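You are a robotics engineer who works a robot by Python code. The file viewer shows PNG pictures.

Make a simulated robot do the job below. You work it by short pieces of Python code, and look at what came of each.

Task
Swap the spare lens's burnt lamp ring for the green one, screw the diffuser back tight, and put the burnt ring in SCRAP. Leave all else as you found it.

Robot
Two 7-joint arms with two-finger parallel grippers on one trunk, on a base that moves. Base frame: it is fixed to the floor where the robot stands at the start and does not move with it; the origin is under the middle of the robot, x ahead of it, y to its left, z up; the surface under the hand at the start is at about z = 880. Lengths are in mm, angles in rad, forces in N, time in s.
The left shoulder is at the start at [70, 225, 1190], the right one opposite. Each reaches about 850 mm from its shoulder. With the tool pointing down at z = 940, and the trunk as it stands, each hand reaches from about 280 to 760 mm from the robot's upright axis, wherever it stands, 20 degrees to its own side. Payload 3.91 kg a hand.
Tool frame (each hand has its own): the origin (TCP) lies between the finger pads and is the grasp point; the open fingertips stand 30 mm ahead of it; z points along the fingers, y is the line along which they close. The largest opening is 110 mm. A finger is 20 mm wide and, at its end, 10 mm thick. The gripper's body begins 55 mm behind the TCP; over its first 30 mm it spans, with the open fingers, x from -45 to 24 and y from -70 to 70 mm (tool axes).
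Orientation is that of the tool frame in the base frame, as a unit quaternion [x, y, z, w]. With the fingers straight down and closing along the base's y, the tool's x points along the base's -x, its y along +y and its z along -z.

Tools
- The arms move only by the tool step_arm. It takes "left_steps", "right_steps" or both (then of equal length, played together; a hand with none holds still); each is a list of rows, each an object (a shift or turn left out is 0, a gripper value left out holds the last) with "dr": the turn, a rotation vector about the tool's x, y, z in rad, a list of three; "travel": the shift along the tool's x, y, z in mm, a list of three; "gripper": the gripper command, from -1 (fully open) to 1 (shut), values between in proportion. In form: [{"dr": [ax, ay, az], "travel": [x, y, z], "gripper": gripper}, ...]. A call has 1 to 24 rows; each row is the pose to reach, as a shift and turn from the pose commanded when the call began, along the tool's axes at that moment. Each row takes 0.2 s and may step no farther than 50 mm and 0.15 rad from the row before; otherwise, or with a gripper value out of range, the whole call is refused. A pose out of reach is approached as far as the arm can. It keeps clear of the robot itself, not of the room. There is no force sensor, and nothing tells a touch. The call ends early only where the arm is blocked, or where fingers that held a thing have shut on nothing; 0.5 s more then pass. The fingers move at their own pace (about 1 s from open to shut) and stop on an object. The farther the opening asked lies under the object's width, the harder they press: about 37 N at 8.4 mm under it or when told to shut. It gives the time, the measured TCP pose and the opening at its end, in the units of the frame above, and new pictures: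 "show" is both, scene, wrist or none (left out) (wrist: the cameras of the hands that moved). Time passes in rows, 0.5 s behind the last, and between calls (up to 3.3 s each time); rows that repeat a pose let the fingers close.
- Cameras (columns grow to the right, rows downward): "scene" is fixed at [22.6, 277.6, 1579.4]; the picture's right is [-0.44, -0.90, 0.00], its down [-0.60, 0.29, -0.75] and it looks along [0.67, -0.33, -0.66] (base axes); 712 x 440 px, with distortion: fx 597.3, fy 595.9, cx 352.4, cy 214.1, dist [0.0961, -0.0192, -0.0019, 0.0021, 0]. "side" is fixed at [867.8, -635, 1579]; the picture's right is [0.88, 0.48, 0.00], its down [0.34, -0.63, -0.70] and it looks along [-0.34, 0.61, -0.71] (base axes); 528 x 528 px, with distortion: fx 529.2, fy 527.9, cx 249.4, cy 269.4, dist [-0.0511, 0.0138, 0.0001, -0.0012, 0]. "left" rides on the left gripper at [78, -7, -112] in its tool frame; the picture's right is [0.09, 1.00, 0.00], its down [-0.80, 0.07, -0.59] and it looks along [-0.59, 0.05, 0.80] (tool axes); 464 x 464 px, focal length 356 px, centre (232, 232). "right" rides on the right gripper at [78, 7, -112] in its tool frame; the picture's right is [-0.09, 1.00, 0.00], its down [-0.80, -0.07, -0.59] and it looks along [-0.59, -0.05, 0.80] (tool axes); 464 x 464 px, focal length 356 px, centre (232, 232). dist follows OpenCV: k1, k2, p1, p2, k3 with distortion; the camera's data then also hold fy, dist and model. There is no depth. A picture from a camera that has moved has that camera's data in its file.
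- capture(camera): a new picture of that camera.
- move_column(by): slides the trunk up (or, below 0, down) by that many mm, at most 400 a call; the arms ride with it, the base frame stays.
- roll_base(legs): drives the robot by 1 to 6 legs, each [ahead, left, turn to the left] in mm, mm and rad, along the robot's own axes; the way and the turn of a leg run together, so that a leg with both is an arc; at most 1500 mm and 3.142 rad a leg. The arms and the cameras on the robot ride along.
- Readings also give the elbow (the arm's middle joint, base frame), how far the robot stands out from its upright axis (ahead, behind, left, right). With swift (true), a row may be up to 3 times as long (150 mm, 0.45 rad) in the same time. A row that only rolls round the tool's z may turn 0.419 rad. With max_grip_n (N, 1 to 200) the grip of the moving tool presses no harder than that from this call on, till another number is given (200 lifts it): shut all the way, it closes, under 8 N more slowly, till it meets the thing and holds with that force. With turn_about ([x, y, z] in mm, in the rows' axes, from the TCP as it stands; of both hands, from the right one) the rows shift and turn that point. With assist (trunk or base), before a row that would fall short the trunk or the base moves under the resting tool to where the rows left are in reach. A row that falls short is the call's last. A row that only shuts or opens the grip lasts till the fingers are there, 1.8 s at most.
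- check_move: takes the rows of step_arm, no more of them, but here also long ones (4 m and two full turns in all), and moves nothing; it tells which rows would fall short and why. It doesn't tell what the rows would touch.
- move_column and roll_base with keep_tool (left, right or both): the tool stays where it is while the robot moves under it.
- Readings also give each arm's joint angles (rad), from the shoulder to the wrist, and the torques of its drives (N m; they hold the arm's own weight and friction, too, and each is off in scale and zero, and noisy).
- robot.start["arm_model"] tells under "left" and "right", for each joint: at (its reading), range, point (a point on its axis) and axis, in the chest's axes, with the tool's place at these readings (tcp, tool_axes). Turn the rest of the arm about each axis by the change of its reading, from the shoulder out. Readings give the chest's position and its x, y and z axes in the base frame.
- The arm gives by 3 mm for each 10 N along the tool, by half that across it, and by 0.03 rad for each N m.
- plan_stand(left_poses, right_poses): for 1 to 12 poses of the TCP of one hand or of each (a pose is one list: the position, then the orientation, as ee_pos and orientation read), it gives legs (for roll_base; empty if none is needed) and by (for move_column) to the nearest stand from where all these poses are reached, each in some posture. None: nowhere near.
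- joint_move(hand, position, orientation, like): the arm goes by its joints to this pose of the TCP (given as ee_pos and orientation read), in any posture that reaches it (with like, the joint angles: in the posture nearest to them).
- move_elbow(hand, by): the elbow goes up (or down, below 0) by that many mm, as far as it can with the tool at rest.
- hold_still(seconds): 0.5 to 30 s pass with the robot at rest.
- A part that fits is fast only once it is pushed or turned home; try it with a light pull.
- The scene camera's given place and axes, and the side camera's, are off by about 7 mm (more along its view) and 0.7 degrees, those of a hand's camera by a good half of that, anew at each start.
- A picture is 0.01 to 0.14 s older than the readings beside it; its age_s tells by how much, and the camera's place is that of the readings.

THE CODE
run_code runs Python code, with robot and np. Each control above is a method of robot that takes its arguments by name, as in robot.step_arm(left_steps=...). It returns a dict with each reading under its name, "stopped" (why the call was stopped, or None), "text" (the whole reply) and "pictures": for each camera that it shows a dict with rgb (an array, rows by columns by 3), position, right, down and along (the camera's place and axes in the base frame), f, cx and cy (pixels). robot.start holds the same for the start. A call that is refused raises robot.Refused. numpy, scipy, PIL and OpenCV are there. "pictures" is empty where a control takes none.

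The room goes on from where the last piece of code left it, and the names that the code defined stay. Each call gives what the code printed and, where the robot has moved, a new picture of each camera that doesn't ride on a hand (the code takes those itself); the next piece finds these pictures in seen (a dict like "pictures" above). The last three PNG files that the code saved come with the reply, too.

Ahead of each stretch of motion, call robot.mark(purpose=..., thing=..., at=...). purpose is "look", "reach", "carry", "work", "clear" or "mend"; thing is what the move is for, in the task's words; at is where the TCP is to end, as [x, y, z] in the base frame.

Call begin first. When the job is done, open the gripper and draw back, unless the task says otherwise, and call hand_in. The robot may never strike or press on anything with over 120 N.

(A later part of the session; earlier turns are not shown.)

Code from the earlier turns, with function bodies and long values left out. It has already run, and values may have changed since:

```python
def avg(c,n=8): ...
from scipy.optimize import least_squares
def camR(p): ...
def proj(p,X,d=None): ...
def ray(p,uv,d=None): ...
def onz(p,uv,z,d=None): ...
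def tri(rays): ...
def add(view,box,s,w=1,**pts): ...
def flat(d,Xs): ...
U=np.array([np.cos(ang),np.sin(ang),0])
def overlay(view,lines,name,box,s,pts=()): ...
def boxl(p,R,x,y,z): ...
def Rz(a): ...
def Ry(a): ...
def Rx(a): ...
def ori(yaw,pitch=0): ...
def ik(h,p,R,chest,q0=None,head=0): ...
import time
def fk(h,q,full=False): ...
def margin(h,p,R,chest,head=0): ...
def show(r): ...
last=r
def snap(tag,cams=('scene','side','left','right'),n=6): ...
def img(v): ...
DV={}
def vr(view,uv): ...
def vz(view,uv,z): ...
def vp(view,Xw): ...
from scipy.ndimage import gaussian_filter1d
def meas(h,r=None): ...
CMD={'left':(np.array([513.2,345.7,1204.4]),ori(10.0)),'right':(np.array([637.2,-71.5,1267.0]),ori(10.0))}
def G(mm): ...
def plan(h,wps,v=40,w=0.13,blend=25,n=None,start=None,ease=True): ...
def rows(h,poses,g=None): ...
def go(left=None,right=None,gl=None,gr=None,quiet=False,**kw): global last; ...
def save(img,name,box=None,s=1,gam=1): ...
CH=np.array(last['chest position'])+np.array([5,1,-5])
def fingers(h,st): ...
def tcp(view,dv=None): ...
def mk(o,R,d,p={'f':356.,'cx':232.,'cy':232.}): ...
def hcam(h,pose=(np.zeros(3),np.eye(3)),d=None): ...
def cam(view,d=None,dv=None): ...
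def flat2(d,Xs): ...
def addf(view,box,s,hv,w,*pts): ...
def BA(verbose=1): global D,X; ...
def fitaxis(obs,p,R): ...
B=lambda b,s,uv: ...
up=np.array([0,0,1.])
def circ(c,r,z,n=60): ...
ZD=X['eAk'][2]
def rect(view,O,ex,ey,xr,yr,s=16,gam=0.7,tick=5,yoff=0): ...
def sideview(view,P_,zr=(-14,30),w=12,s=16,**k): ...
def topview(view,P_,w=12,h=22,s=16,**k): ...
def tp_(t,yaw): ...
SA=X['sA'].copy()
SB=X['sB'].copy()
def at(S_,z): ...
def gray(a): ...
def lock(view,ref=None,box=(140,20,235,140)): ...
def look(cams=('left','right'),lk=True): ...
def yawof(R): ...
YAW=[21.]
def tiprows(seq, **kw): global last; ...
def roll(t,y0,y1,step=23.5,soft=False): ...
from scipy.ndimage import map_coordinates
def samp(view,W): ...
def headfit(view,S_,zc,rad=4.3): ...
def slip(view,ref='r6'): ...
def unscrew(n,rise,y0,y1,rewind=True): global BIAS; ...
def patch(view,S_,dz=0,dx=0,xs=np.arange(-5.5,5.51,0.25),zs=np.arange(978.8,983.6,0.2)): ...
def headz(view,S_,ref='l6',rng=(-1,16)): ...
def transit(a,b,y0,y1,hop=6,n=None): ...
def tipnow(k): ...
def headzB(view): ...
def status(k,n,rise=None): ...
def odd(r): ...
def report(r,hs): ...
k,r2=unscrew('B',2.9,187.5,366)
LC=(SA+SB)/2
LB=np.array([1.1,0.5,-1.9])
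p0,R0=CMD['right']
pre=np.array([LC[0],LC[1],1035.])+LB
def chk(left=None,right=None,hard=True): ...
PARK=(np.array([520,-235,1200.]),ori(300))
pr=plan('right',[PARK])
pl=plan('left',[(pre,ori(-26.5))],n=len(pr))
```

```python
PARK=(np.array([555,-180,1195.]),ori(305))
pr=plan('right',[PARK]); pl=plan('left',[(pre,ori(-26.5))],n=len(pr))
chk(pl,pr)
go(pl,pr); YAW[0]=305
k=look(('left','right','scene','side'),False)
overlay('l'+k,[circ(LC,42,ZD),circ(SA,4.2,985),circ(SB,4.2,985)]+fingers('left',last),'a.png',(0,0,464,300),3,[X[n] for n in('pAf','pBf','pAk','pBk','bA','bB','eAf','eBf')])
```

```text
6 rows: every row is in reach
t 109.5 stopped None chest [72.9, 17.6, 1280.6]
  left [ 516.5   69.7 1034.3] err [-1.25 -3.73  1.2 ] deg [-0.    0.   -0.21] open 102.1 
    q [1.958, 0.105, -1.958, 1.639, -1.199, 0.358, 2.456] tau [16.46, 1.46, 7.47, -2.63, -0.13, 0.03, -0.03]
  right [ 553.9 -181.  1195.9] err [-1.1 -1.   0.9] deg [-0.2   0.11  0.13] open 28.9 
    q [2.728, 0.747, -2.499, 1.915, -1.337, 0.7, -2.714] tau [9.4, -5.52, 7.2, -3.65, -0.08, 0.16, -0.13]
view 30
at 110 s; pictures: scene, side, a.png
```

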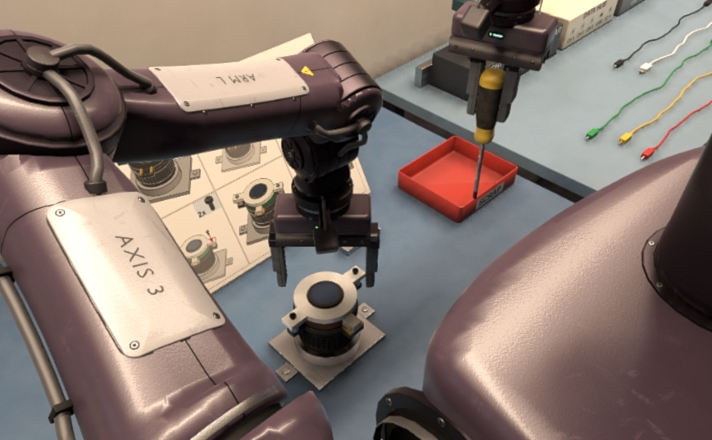

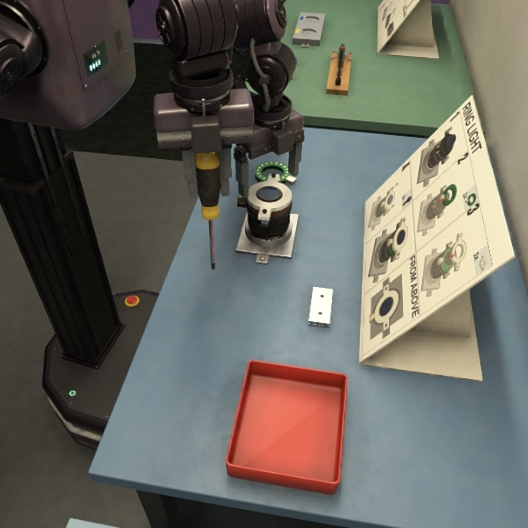

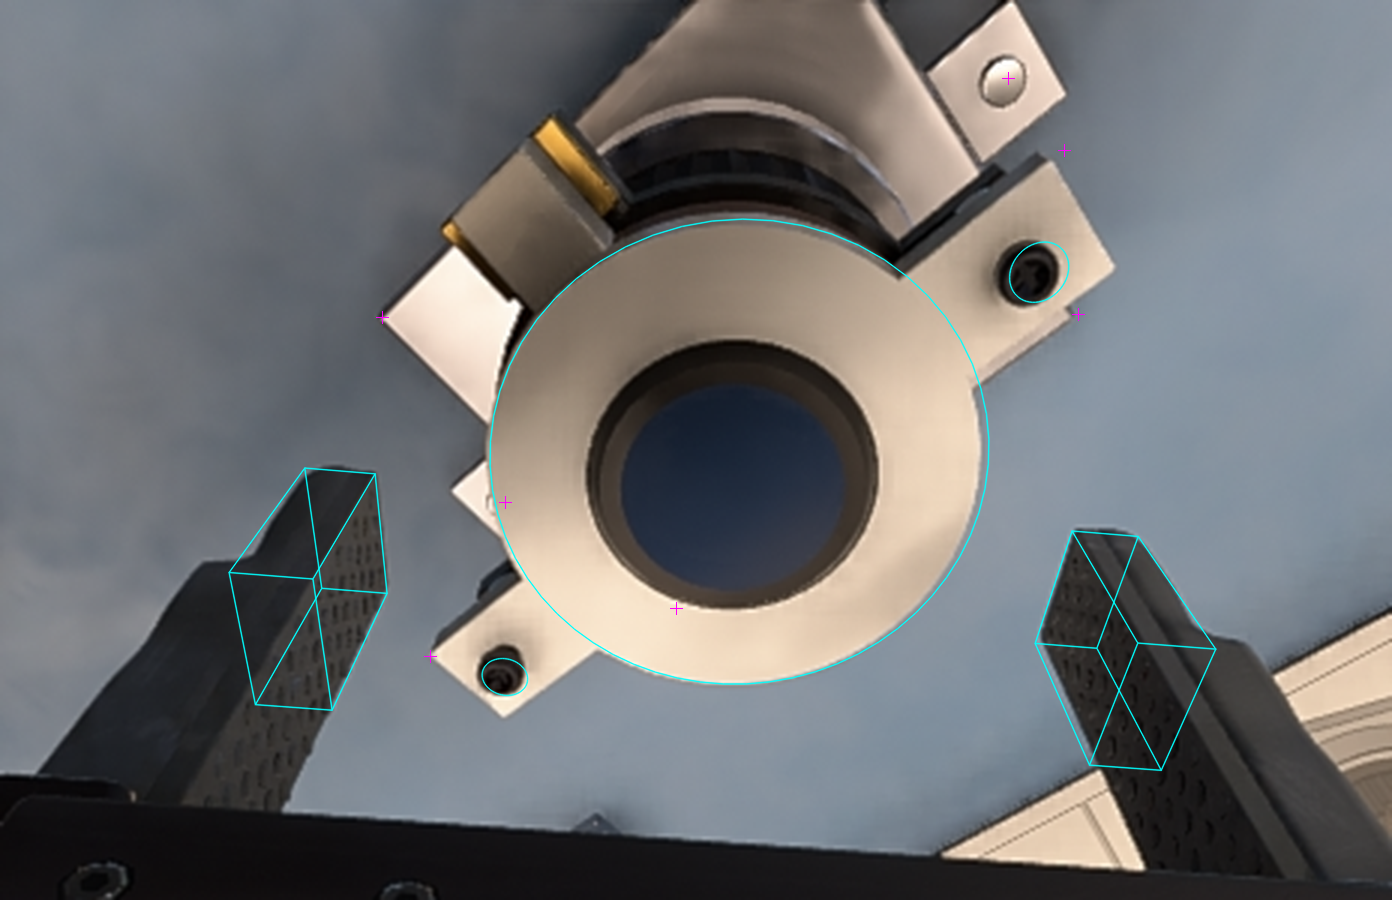

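```python
add('l30',(0,0),3,eAf=(1053,163),eAk=(1116,267),eBf=(430,654),eBk=(503,718),nAf=(899,279),pBf=(383,316),pAk=(1074,316),bA=(1003,81),fAk=(1066,96),fBf=(451,491))
KEY=['sA','sB','eAf','eAk','eBf','eBk','pAk','fAk','gt1','neck','tip']
t0=time.time(); BA(); print(time.time()-t0)
def edgecirc(view,c,r,z,ang=None,wid=2.0,fitz=False,sign=0,ch=None,ret=False):
    # fit a level circle to the strongest edge near the guess
    ang=np.radians(np.arange(0,360,4) if ang is None else np.asarray(ang)); c=np.array([c[0],c[1],z],float); rr=np.arange(-wid,wid,0.05)
    im=gray(img(view)) if ch is None else ch(img(view))
    for it in range(2):
        pts=[]
        for a in ang:
            u=np.array([np.cos(a),np.sin(a),0]); uv=vp(view,c+(r+rr)[:,None]*u)-0.5
            if uv.min()<1 or uv.max()>im.shape[1]-2: continue
            g=gaussian_filter1d(map_coordinates(im,[uv[:,1],uv[:,0]],order=1),6,order=1,mode='nearest'); g=np.abs(g) if sign==0 else g*sign; i=np.argmax(g)
            if 2<i<len(rr)-3: pts.append((c+(r+rr[i])*u)[:2])
        pts=np.array(pts); s=least_squares(lambda x:np.linalg.norm(pts-x[:2],axis=1)-x[2],[c[0],c[1],r],loss='cauchy',f_scale=0.15); c[:2]=s.x[:2]; r=s.x[2]
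    return c,round(r,2),round(float(np.median(np.abs(s.fun))),2),len(pts)
ZD=np.mean([X[n][2] for n in('eAf','eAk','eBf','eBk')]); LC2=np.mean([X[n] for n in('eAf','eAk','eBf','eBk')],0); print(LC2,(X['sA']+X['sB'])/2)
for v in('l30','r6','l6'):
    print(v,'outer',edgecirc(v,LC2,41.7,ZD),'inner',edgecirc(v,LC2,24.7,ZD,sign=1),'glass',edgecirc(v,LC2,19,ZD+3,wid=1.5,sign=1,ch=lambda a:(a[...,0]-a[...,2]).astype(np.float32)))
p,R=tcp('l30'); print(p,yawof(R),R[:,2]*100,CMD['left'][0]-p)
```

```text
cost 149.14712815103428 515 228
scene [ 2.38 -3.97  2.63] [0.53 0.18 0.2 ]
side [-2.93  0.22 -8.22] [ 0.18 -0.28  0.28]
left [-2.54 -0.04 -0.9 ] [ 0.15 -0.54 -0.26]
right [ 1.57 -1.19  1.48] [-0.34 -0.06  0.05]
l0 [0.19 0.18 0.12] [ 0.02  0.08 -0.03]
l1 [ 0.13 -0.25  0.32] [-0.05 -0.04 -0.01]
l2 [-0.17 -1.03 -0.07] [-0.02 -0.01 -0.01]
l30 [-0.33  0.9   1.18] [-0.06 -0.02  0.05]
l6 [-0.09  1.31 -0.59] [0.06 0.01 0.06]
r0 [ 0.43  0.16 -0.12] [ 0.04 -0.06 -0.02]
r1 [-0.04 -0.29 -0.27] [-0.05  0.02 -0.01]
r4 [ 0.44 -0.43 -1.05] [-0.05 -0.07  0.08]
r5 [-0.24  0.22  0.18] [-0.    0.06 -0.01]
r6 [-0.27 -0.29  0.26] [ 0.01 -0.01 -0.01]
binAk [ 781.59 -192.23  919.5 ] [('sc0', 0.1), ('si0', 0.2), ('r0', 1.0)]
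eAf [486.31 133.2  978.3 ] [('sc0', 0.6), ('si0', 0.6), ('l0', 0.9), ('l6', 0.2), ('r6', 0.3), ('l30', 1.2)]
eAk [504.73 139.42 978.47] [('sc0', 0.6), ('si0', 0.4), ('l0', 0.6), ('l6', 0.1), ('r6', 0.7), ('l30', 0.3)]
eBf [528.88   5.71 978.05] [('sc0', 0.1), ('si0', 0.4), ('r5', 0.9), ('l6', 0.4), ('r6', 0.5), ('l30', 0.3)]
eBk [547.42  12.33 978.76] [('sc0', 0.2), ('si0', 0.7), ('r5', 0.3), ('l6', 0.2), ('r6', 0.2), ('l30', 0.4)]
fAk [500.28 158.29 882.45] [('sc0', 0.6), ('l0', 0.2), ('r6', 0.3), ('l30', 0.2)]
gt1 [492.82 257.77 889.66] [('si0', 0.2), ('l0', 0.2), ('sc0', 0.2), ('l1', 0.4)]
k1f [657.32 -27.57 891.48] [('si0', 0.3), ('sc0', 0.5), ('r1', 0.2), ('r4', 0.5), ('r6', 1.0)]
neck [693.75 341.39 888.74] [('l0', 0.2), ('sc0', 0.8), ('l1', 0.2), ('l2', 0.7)]
pAk [547.06 150.7  885.69] [('sc0', 0.1), ('si0', 0.1), ('l0', 0.2), ('l1', 0.5), ('l6', 0.7), ('l30', 0.2)]
sA [499.01 125.71 980.3 ] [('sc0', 0.1), ('si0', 0.2), ('l0', 0.3), ('l6', 0.2), ('r6', 0.5)]
sB [534.45  19.76 980.36] [('sc0', 0.1), ('si0', 0.3), ('r5', 0.1), ('l6', 0.1), ('r6', 0.1)]
tip [600.66 297.15 883.79] [('si0', 0.4), ('l0', 0.4), ('sc0', 0.4), ('l1', 0.4)]
9.107328176498413
[516.83  72.66 978.39] [516.73  72.73 980.33]
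l30 outer (array([516.99,  72.5 , 978.39]), np.float64(42.19), 0.11, 89) inner (array([517.06,  72.53, 978.39]), np.float64(25.07), 0.05, 90) glass (array([517.12,  72.54, 981.39]), np.float64(19.0), 0.05, 90)
r6 outer (array([516.99,  72.68, 978.39]), np.float64(42.18), 0.16, 90) inner (array([517.07,  72.71, 978.39]), np.float64(24.93), 0.1, 90) glass (array([517.11,  72.71, 981.39]), np.float64(18.81), 0.05, 90)
l6 outer (array([517.42,  72.08, 978.39]), np.float64(42.26), 0.19, 88) inner (array([517.39,  72.06, 978.39]), np.float64(24.83), 0.42, 86) glass (array([517.47,  71.9 , 981.39]), np.float64(18.91), 0.16, 90)
[ 515.56   71.2  1035.51] -26.646959111592945 [   0.13   -0.08 -100.  ] [ 2.19  2.23 -2.41]
at 110 s; pictures: none, as the robot has not moved
```

```python
LC=np.array([517.05,72.6,0]); LB=np.array([2.2,2.2,-2.4]); RD=ori(-26.5)
def lz(z,c=None,R=None): return (np.r_[(LC if c is None else c)[:2],z]+LB,RD if R is None else R)
go([lz(1024),lz(1010),lz(1002.1)],gl=G(96))
ka=look(('left',),False)
go([CMD['left']],gl=1,max_grip_n=16)
kb=look(('left','right','scene','side'),False)
print(last['right_opening'])
robot.mark(purpose='carry',thing='diffuser',at=[545.,335.,911.])
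go([lz(1005),lz(1010)])
k=look(('left','right','scene','side'),False)
save(np.vstack([save(img('l'+v),None,(80,40,440,290),3.2,0.8) for v in(kb,k)]),'a.png')
save(np.vstack([np.hstack([save(img('sc'+v),None,(265,255,385,365),5,0.8),save(img('si'+v),None,(225,155,315,237.5),6.667,0.8)[:550]]) if 0 else np.hstack([save(img('sc'+v),None,(265,255,385,365),5,0.8),save(img('si'+v),None,(215,145,325,255),5,0.8)]) for v in(kb,k)]),'b.png')
```

```text
t 111.2 stopped None chest [73.0, 17.3, 1280.8]
  left [ 517.2   72.5 1001.4] err [-2.05 -2.3   1.7 ] deg [ 0.03  0.11 -0.21] open 95.6 
    q [1.899, 0.093, -2.005, 1.62, -1.154, 0.304, 2.449] tau [17.21, 1.78, 7.52, -1.68, -0.06, -0.02, -0.08]
view 31
t 112.9 stopped None chest [74.1, 15.1, 1280.4]
  left [ 517.3   72.7 1001.6] err [-1.95 -2.1   1.9 ] deg [-0.14  0.39  0.15] open 80.6 
    q [1.895, 0.094, -2.004, 1.616, -1.155, 0.307, 2.452] tau [16.77, 1.56, 6.56, -2.98, -0.4, -0.61, -0.09]
view 32
28.9
t 113.6 stopped None chest [74.1, 15.2, 1280.4]
  left [ 517.1   73.3 1008.9] err [-2.15 -1.5   1.3 ] deg [-0.17  0.28  0.15] open 80.6 
    q [1.908, 0.101, -1.991, 1.625, -1.164, 0.314, 2.454] tau [17.69, 2.52, 6.99, -2.65, -0.71, -0.16, -0.04]
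view 33
at 114 s; pictures: scene, side, a.png, b.png
```

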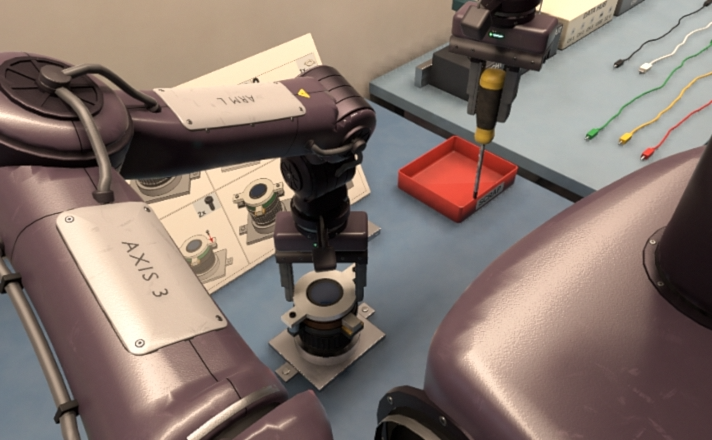

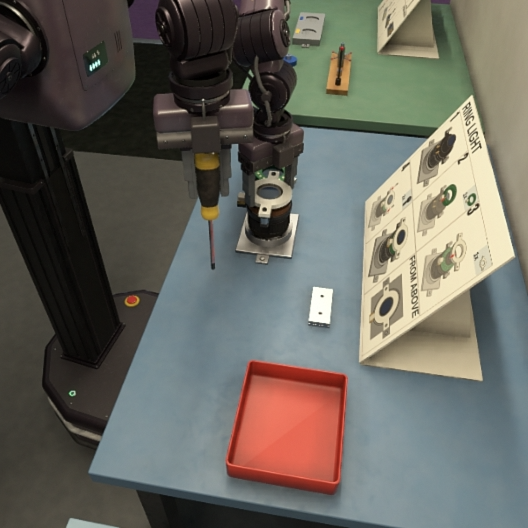

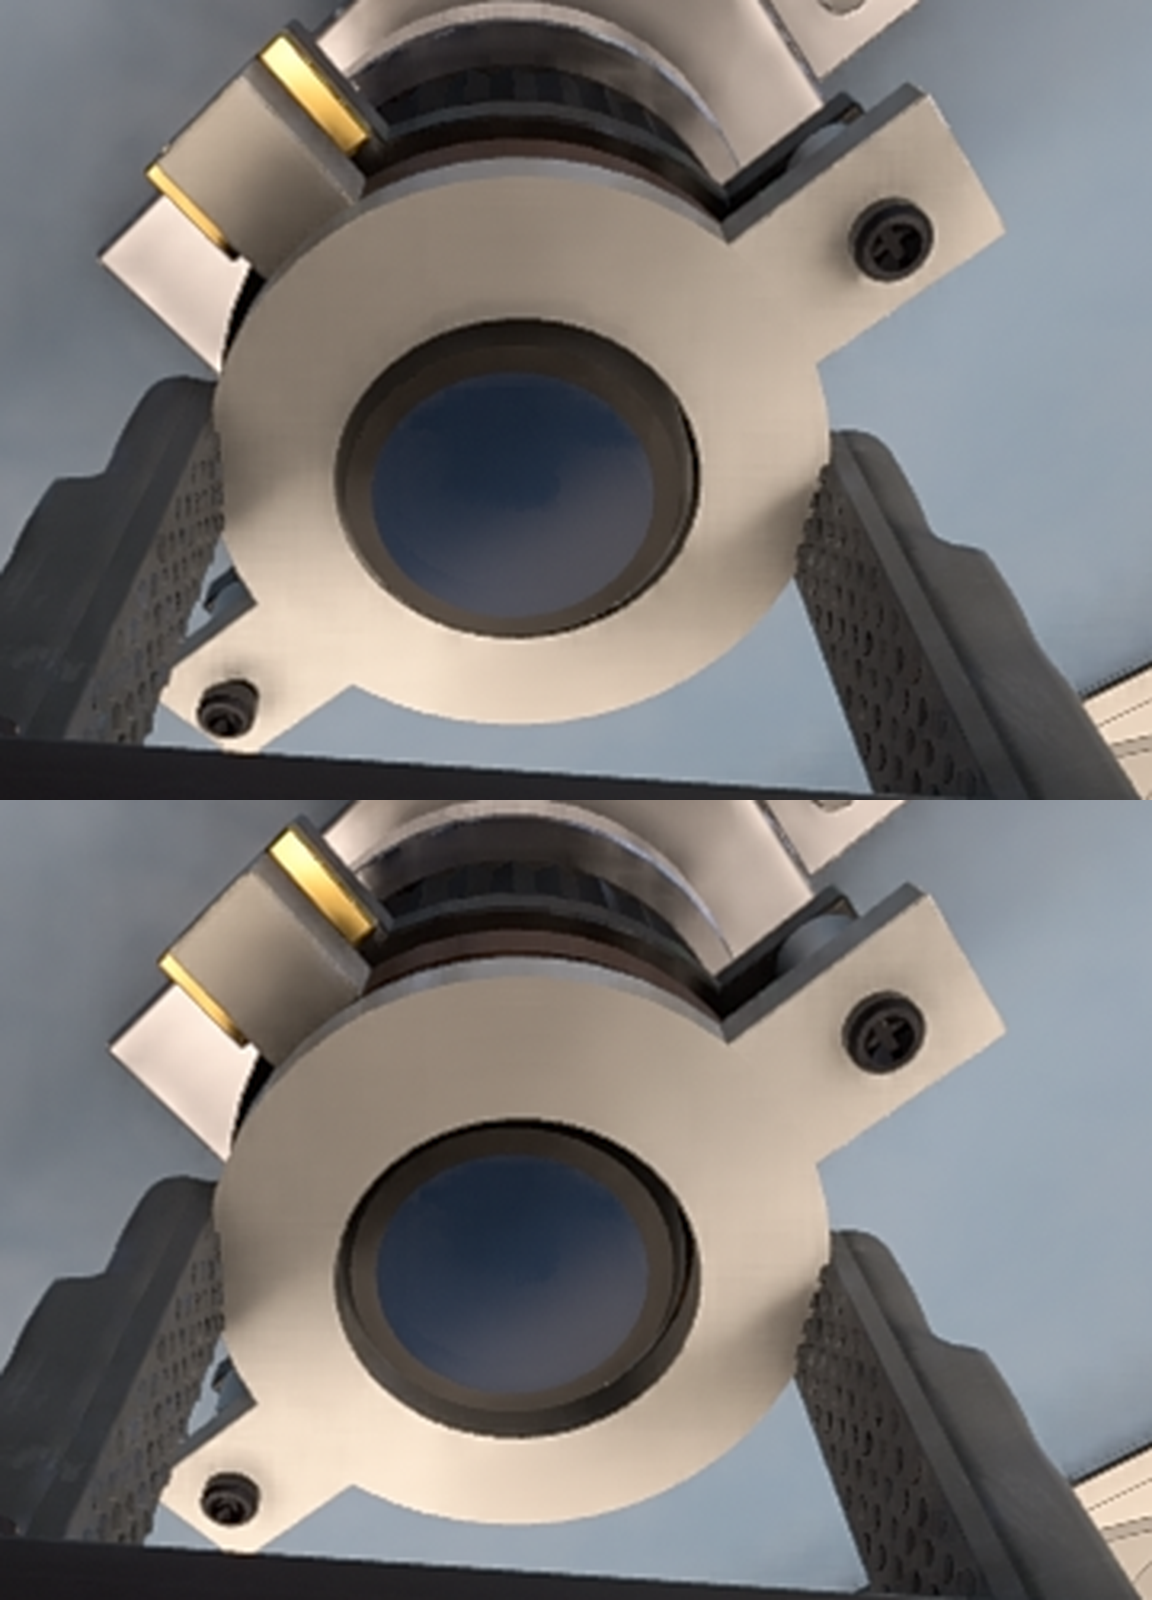

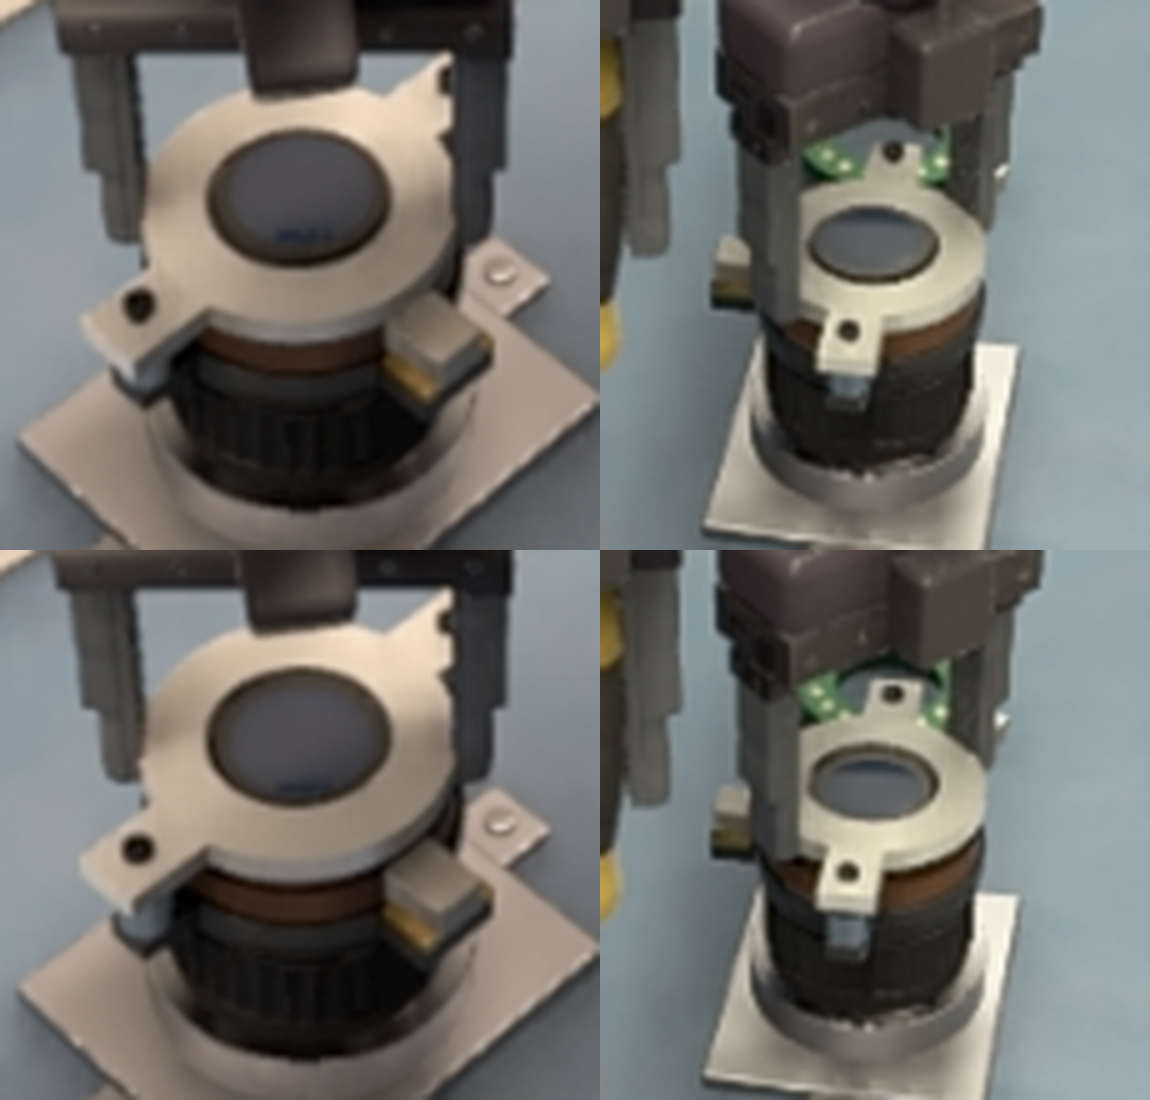

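```python
DP=np.array([548,335,0.])
pl=plan('left',[lz(1040),lz(1035,np.array([532,200])),lz(985,DP),lz(924,DP)],v=30,blend=28)
chk(pl+[lz(908,DP)])
print([p.round().tolist() for p,R in pl])
go(pl)
k=look(('left','scene','side'),False)
save(img('l'+k),'a.png',(0,0,464,300),3,0.8)
a=vp('sc'+k,np.r_[DP[:2],900]).round(); b=vp('si'+k,np.r_[DP[:2],900]).round()
save(np.hstack([save(img('sc'+k),None,(a[0]-60,a[1]-55,a[0]+60,a[1]+55),6,0.8),save(img('si'+k),None,(b[0]-33,b[1]-33,b[0]+33,b[1]+33),10,0.8)]),'b.png')
```

```text
15 rows: every row is in reach
[[519.0, 76.0, 1021.0], [521.0, 88.0, 1036.0], [524.0, 115.0, 1036.0], [527.0, 142.0, 1035.0], [530.0, 170.0, 1034.0], [534.0, 198.0, 1032.0], [537.0, 224.0, 1024.0], [540.0, 250.0, 1015.0], [543.0, 277.0, 1005.0], [546.0, 303.0, 995.0], [549.0, 327.0, 984.0], [550.0, 337.0, 963.0], [550.0, 337.0, 936.0], [550.0, 337.0, 922.0]]
t 117.3 stopped None chest [74.3, 18.1, 1278.6]
  left [548.6 335.4 923.3] err [-1.6 -1.8  1.7] deg [-0.09  0.14  0.26] open 80.6 
    q [1.778, 0.621, -2.204, 1.52, -1.065, 0.192, 1.829] tau [18.34, -1.35, 7.78, -0.94, -0.18, -0.11, 0.02]
view 34
at 117 s; pictures: scene, side, a.png, b.png
```

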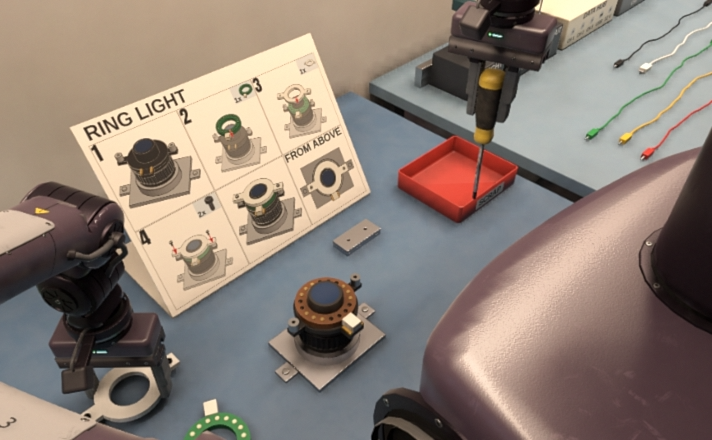

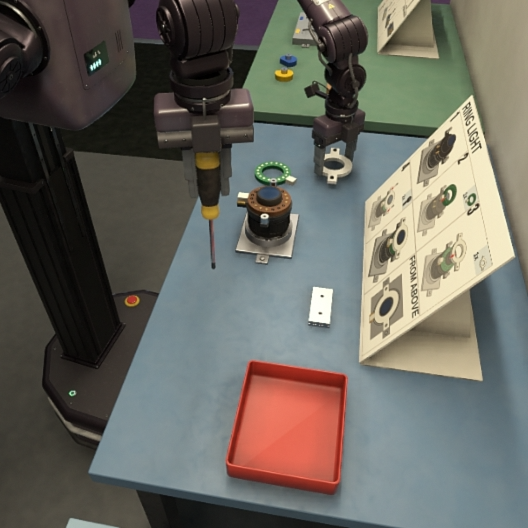

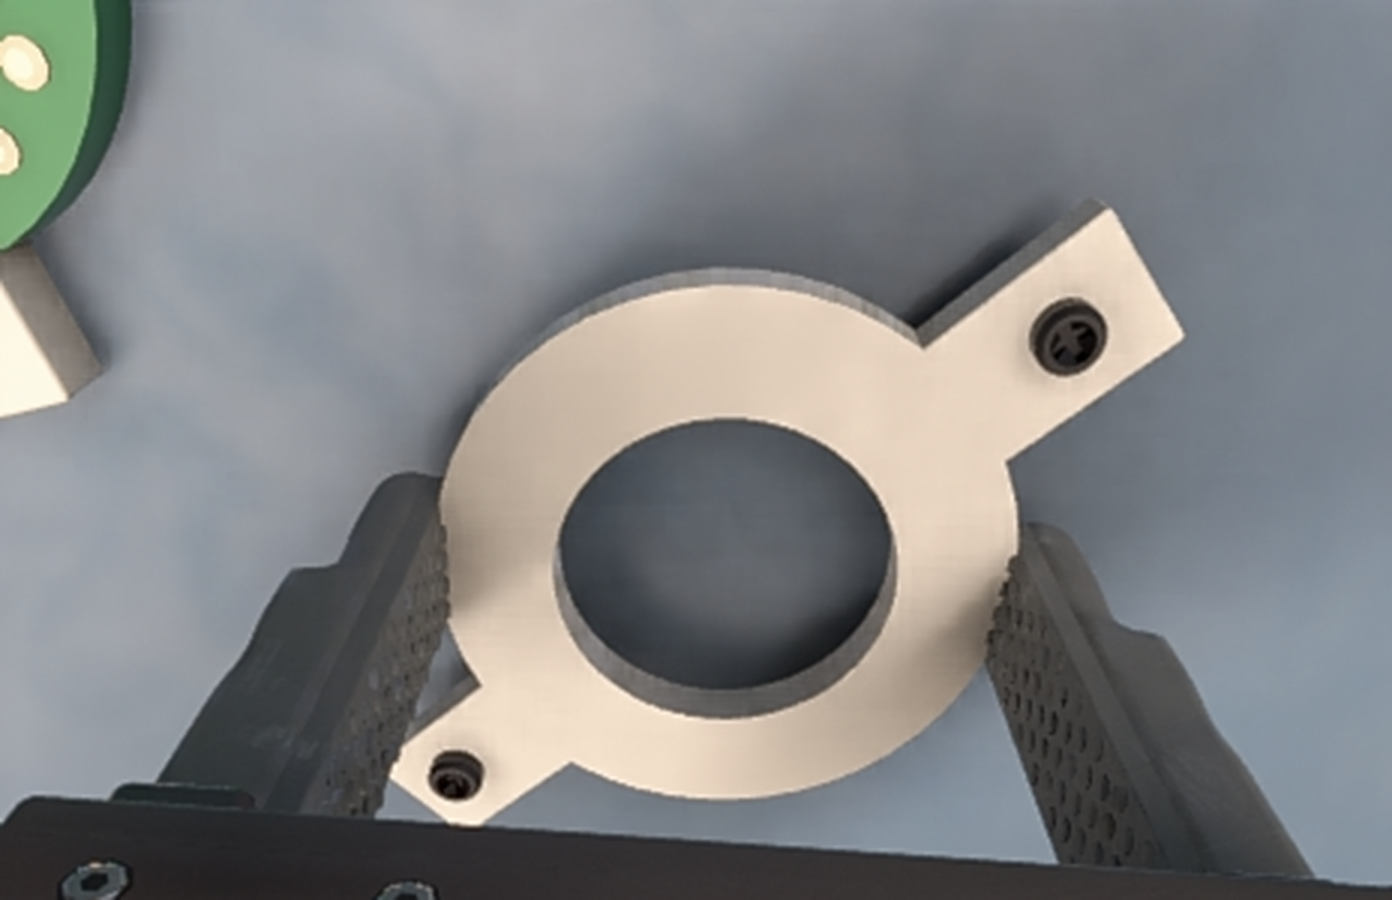

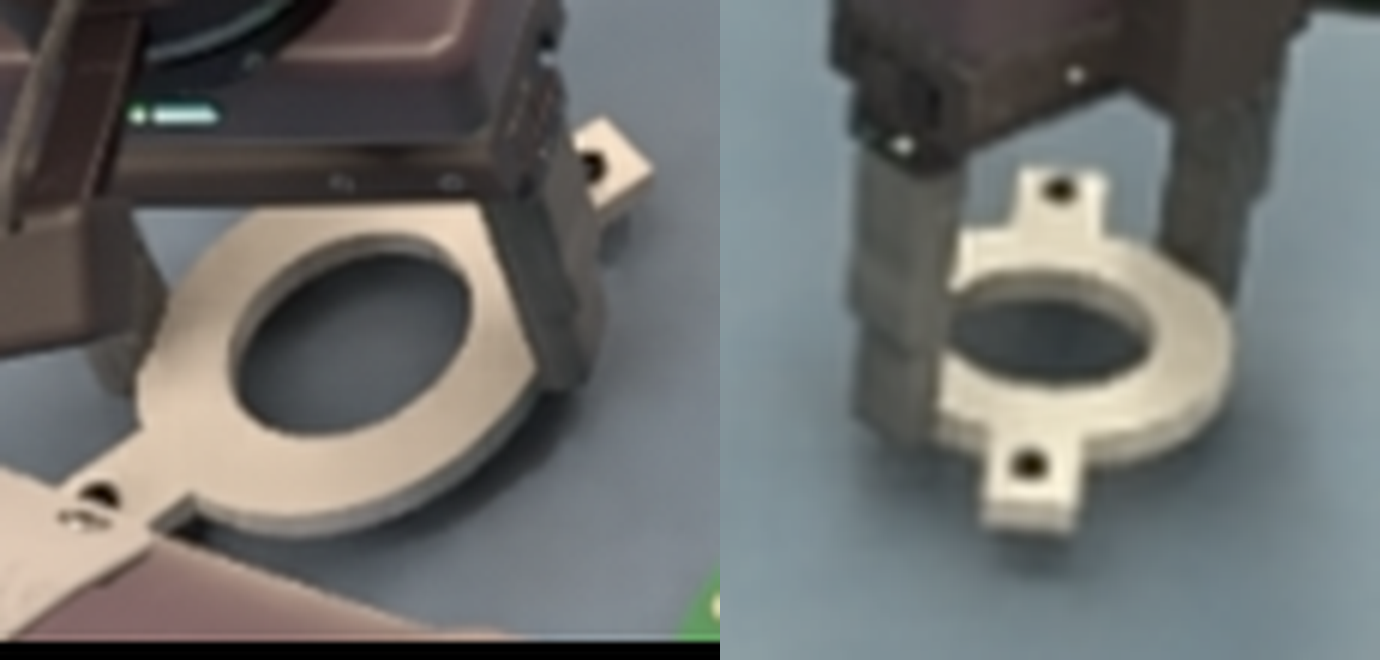

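```python
go([lz(z,DP) for z in(919,915.5,913,911.3,910)])
k=look(('left','scene','side'),False)
save(np.vstack([save(img('l'+v),None,(110,50,410,290),3.2,0.8) for v in('34',k)]),'a.png')
save(np.hstack([save(img('sc'+k),None,(265,255,385,365),6,0.8),save(img('si'+k),None,(230,170,300,236),10,0.8)]),'b.png')
```

```text
t 118.5 stopped None chest [74.2, 18.0, 1278.6]
  left [548.  335.8 910.7] err [-2.2 -1.4  3.1] deg [-0.09  0.14  0.26] open 80.6 
    q [1.747, 0.613, -2.206, 1.503, -1.045, 0.176, 1.827] tau [17.96, -1.42, 7.58, -0.56, -0.05, 0.03, -0.02]
view 35
at 118 s; pictures: scene, side, a.png, b.png
```

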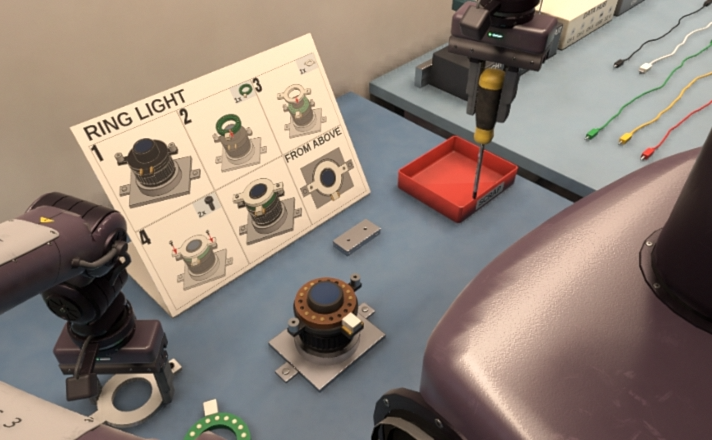

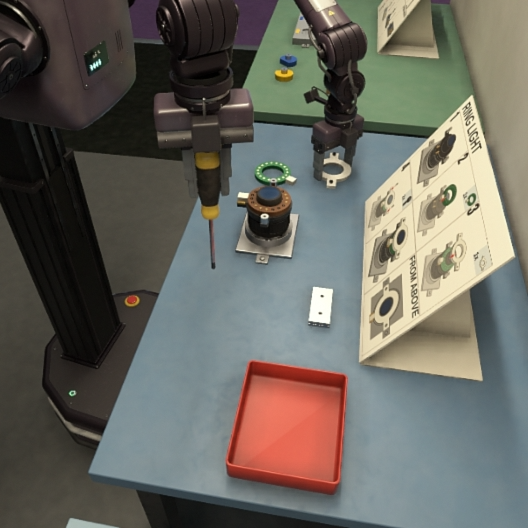

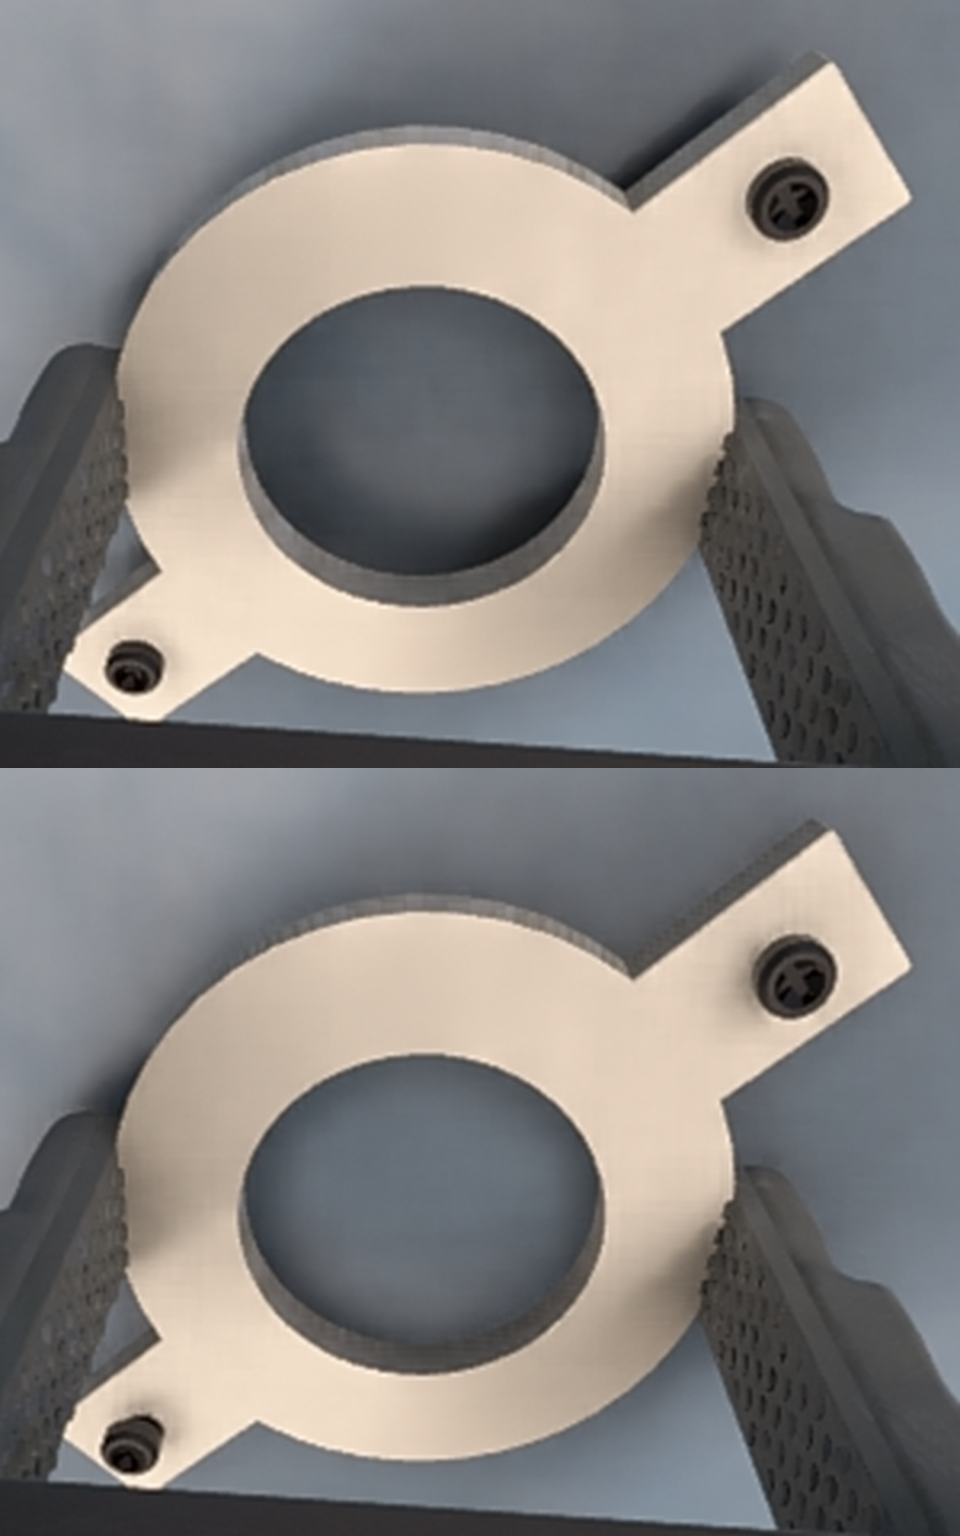

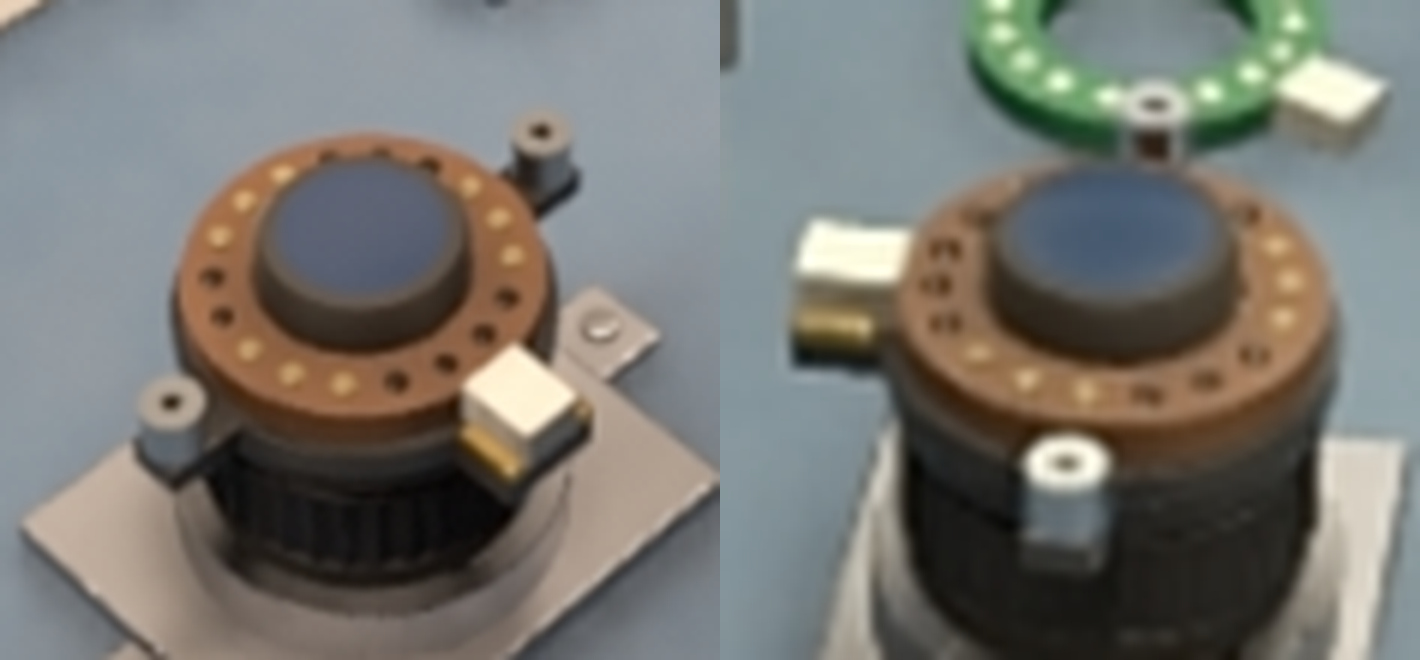

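```python
robot.mark(purpose='clear',thing='diffuser',at=[548.,335.,960.])
go([CMD['left']],gl=G(98),quiet=True)
k=look(('left',),False)
robot.mark(purpose='reach',thing='burnt lamp ring',at=[517.,72.6,992.])
pl=plan('left',[lz(975,DP),lz(1040,np.array([531,190])),lz(1045),lz(1025)],v=38,blend=30)
chk(pl); go(pl)
k=look(('left','scene','side'),False)
save(img('l'+k),'a.png',(110,10,390,260),5,0.8)
```

```text
view 36
11 rows: every row is in reach
t 122.5 stopped None chest [74.0, 17.4, 1280.6]
  left [ 516.6   72.9 1025.2] err [-2.65 -1.9   2.6 ] deg [0.28 0.17 0.26] open 98.1 
    q [1.908, 0.112, -1.937, 1.62, -1.229, 0.318, 2.436] tau [17.19, 2.01, 7.79, -1.54, -0.18, -0.01, -0.04]
view 37
at 123 s; pictures: scene, side, a.png
```

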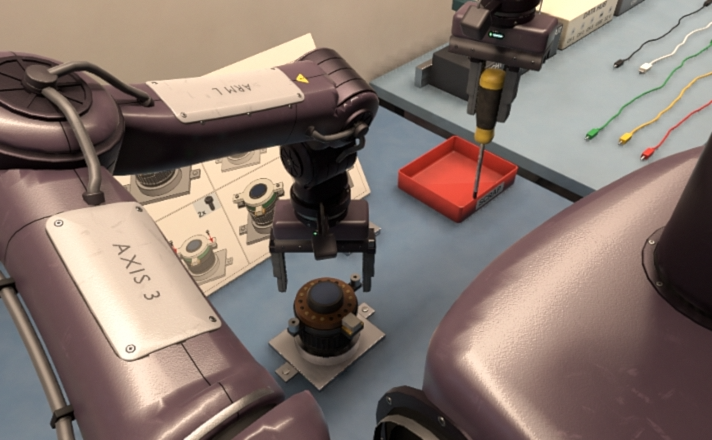

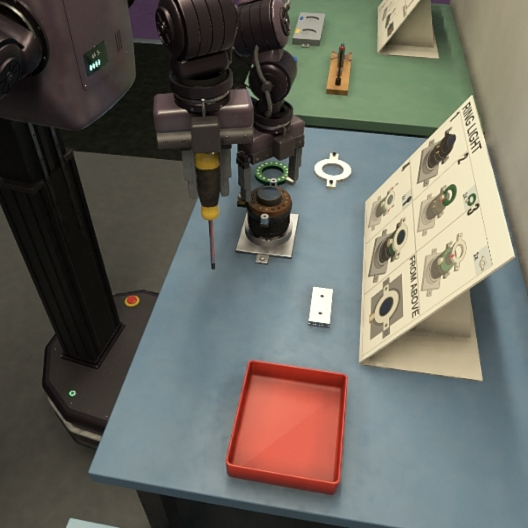

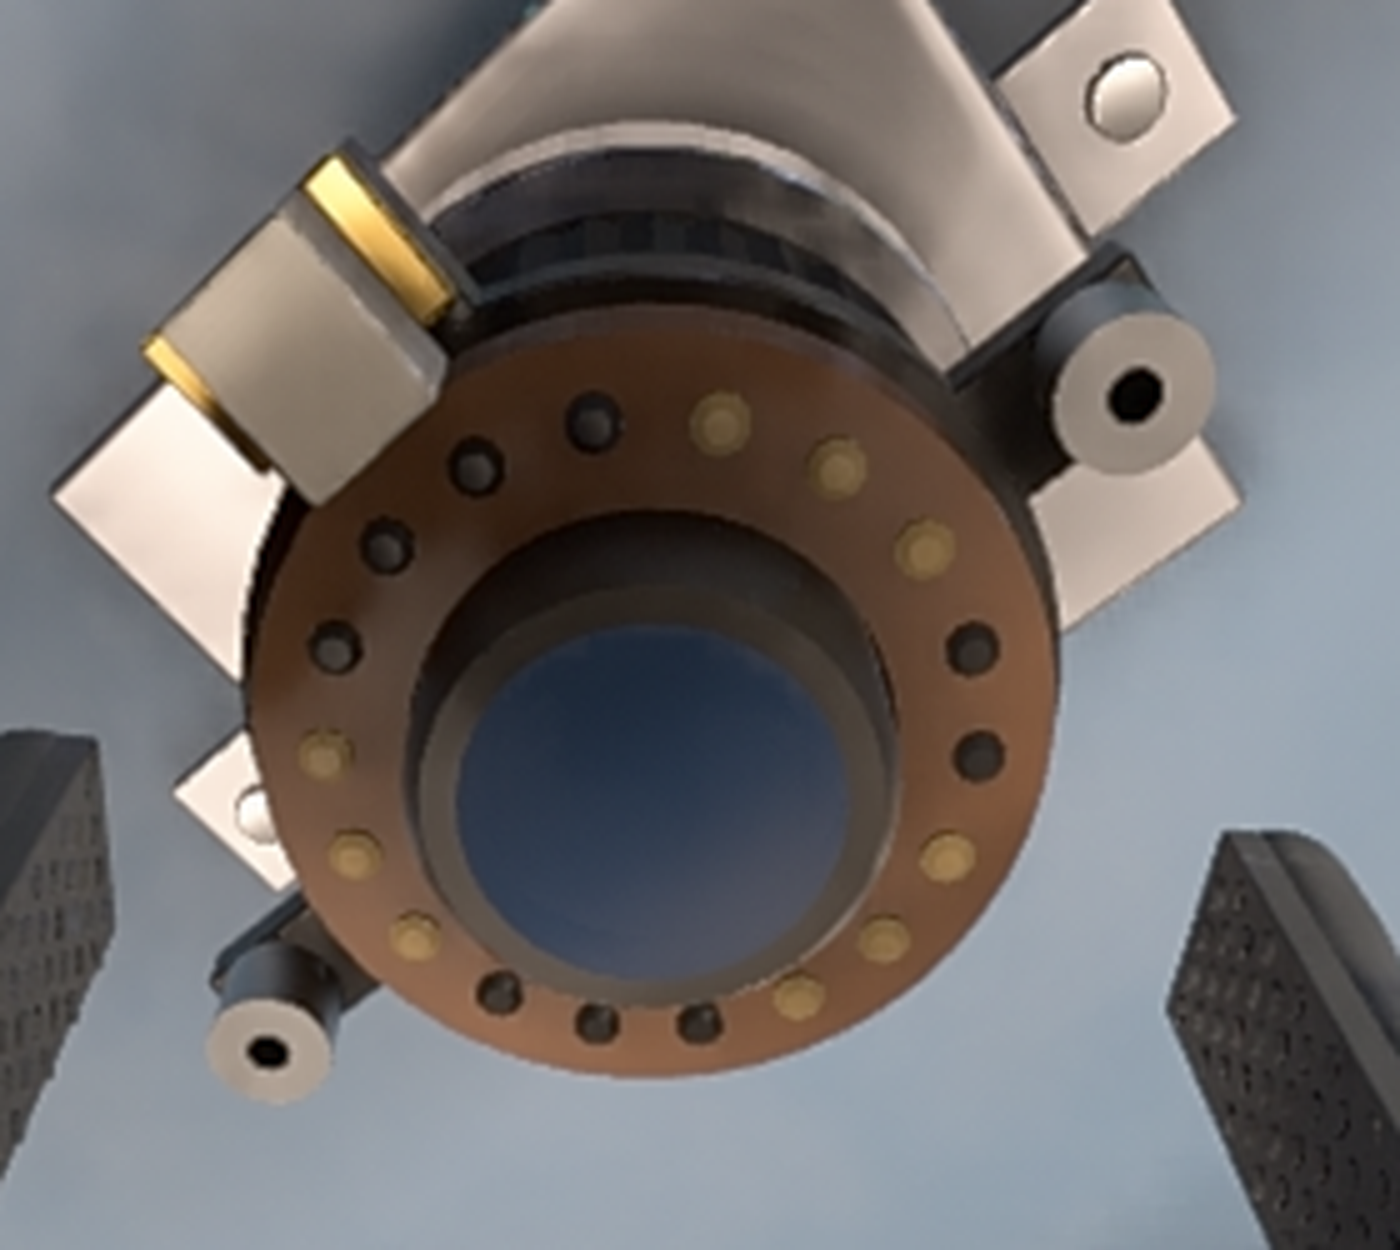

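```python
def pnp(view,pts,sp=0.6,sr=0.0015):
    W=np.array([p for p,u in pts]); uv=np.array([u for p,u in pts])
    s=least_squares(lambda x:np.r_[((proj(cam(view,dv=x),W)-uv)/0.3).ravel(),x/np.array([sp,sp,sp,sr,sr,sr])],np.zeros(6),loss='soft_l1',x_scale='jac'); DV[view]=s.x
    p,R=tcp(view); print(view,'tcp',p,'yaw %.2f'%yawof(R),'rms px %.2f'%(np.std(s.fun[:-6])*0.3),s.x[:3])
EA=np.array([np.cos(np.radians(108.45)),np.sin(np.radians(108.45)),0]); PA=LC+EA*56+up*971.3; PB=LC-EA*56+up*971.3; GC=LC+up*981.39
rb=lambda a:(a[...,0]-a[...,2]).astype(np.float32)
def glass(view): return (GC,vp(view,edgecirc(view,LC,19,981.39,wid=2.5,sign=1,ch=rb)[0]))
b=lambda u,v:B((110,10),5,(u,v))
pnp('l37',[(PA,b(1135.5,394)),(PB,b(268.5,1052)),glass('l37'),(X['pBf'],b(51,497)),(X['pAk'],b(1245,504)),(X['fAk'],b(1239,119)),(X['bA'],b(1127,97)),(X['fBf'],b(172,793))])
led=[(720,423),(836,467),(925,548),(972,648),(979,755),(946,856),(884,938),(799,995),(699,1022),(597,1021),(499,991),(414,934),(354,853),(325,753),(335,646),(387,545),(477,465),(594,422)]
for z in(969,970,971):
    W=np.array([vz('l37',b(*u),z) for u in led]); c=W.mean(0); print(z,c,np.linalg.norm(W-c,axis=1).mean(),np.mean(np.degrees(np.arctan2(*(W-c)[:,[1,0]].T))%20),edgecirc('l37',LC,40,z,ang=np.arange(-60,70,4)))
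for u in[(280,212),(165,342),(319,507),(435,390)]:
    w=vz('l37',b(*u),970.5)-LC; print(w@U,w@EA)
for u in[(301,188),(428,329),(157,332),(141,350)]:
    w=vz('l37',b(*u),964.5)-LC; print('gold',w@U,w@EA)
W=np.array([X[n] for n in('ledm','led0','led1','led2','led3','led4','led5')]); s=least_squares(lambda x:np.linalg.norm(W[:,:2]-x[:2],axis=1)-x[2],[431,260,33]); print(s.x,W[:,2].mean())
print([X[n] for n in('gt1','gt2','gt3','gt4')])
overlay('l6',[circ(LC+[.35,-.5,0],r,z) for r,z in[(40,969.6),(40,960.5),(43,960.5)]],'a.png',(125,70,305,205),7)
```

```text
l37 tcp [ 517.42   72.66 1024.71] yaw -26.30 rms px 0.48 [ 1.22  0.13 -0.17]
969 [516.77  72.78 969.  ] 33.366941011025936 8.579167783902626 (array([516.52,  72.83, 969.  ]), np.float64(40.77), 0.05, 33)
970 [516.33  72.94 970.  ] 33.16914424908833 8.579167783902612 (array([516.09,  72.99, 970.  ]), np.float64(40.52), 0.06, 33)
971 [515.9   73.09 971.  ] 32.971347487150744 8.579167783902614 (array([515.63,  73.14, 971.  ]), np.float64(40.3), 0.05, 33)
-59.639337345058024 7.690614380799129
-58.87716820486118 -7.715864658709996
-39.90100426702857 -7.561258452155315
-40.6211416990667 7.934050227955504
gold -59.71947129826821 9.032391082368662
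gold -44.16884004710662 9.645517962246368
gold -59.82749754649561 -9.635702409273028
gold -59.723908324046626 -11.947540866309565
[432.13 258.42  33.51] 889.4642578363754
[array([492.82, 257.77, 889.66]), array([490.54, 241.88, 889.63]), array([470.78, 244.62, 889.64]), array([472.91, 260.72, 889.6 ])]
at 123 s; pictures: a.png
```

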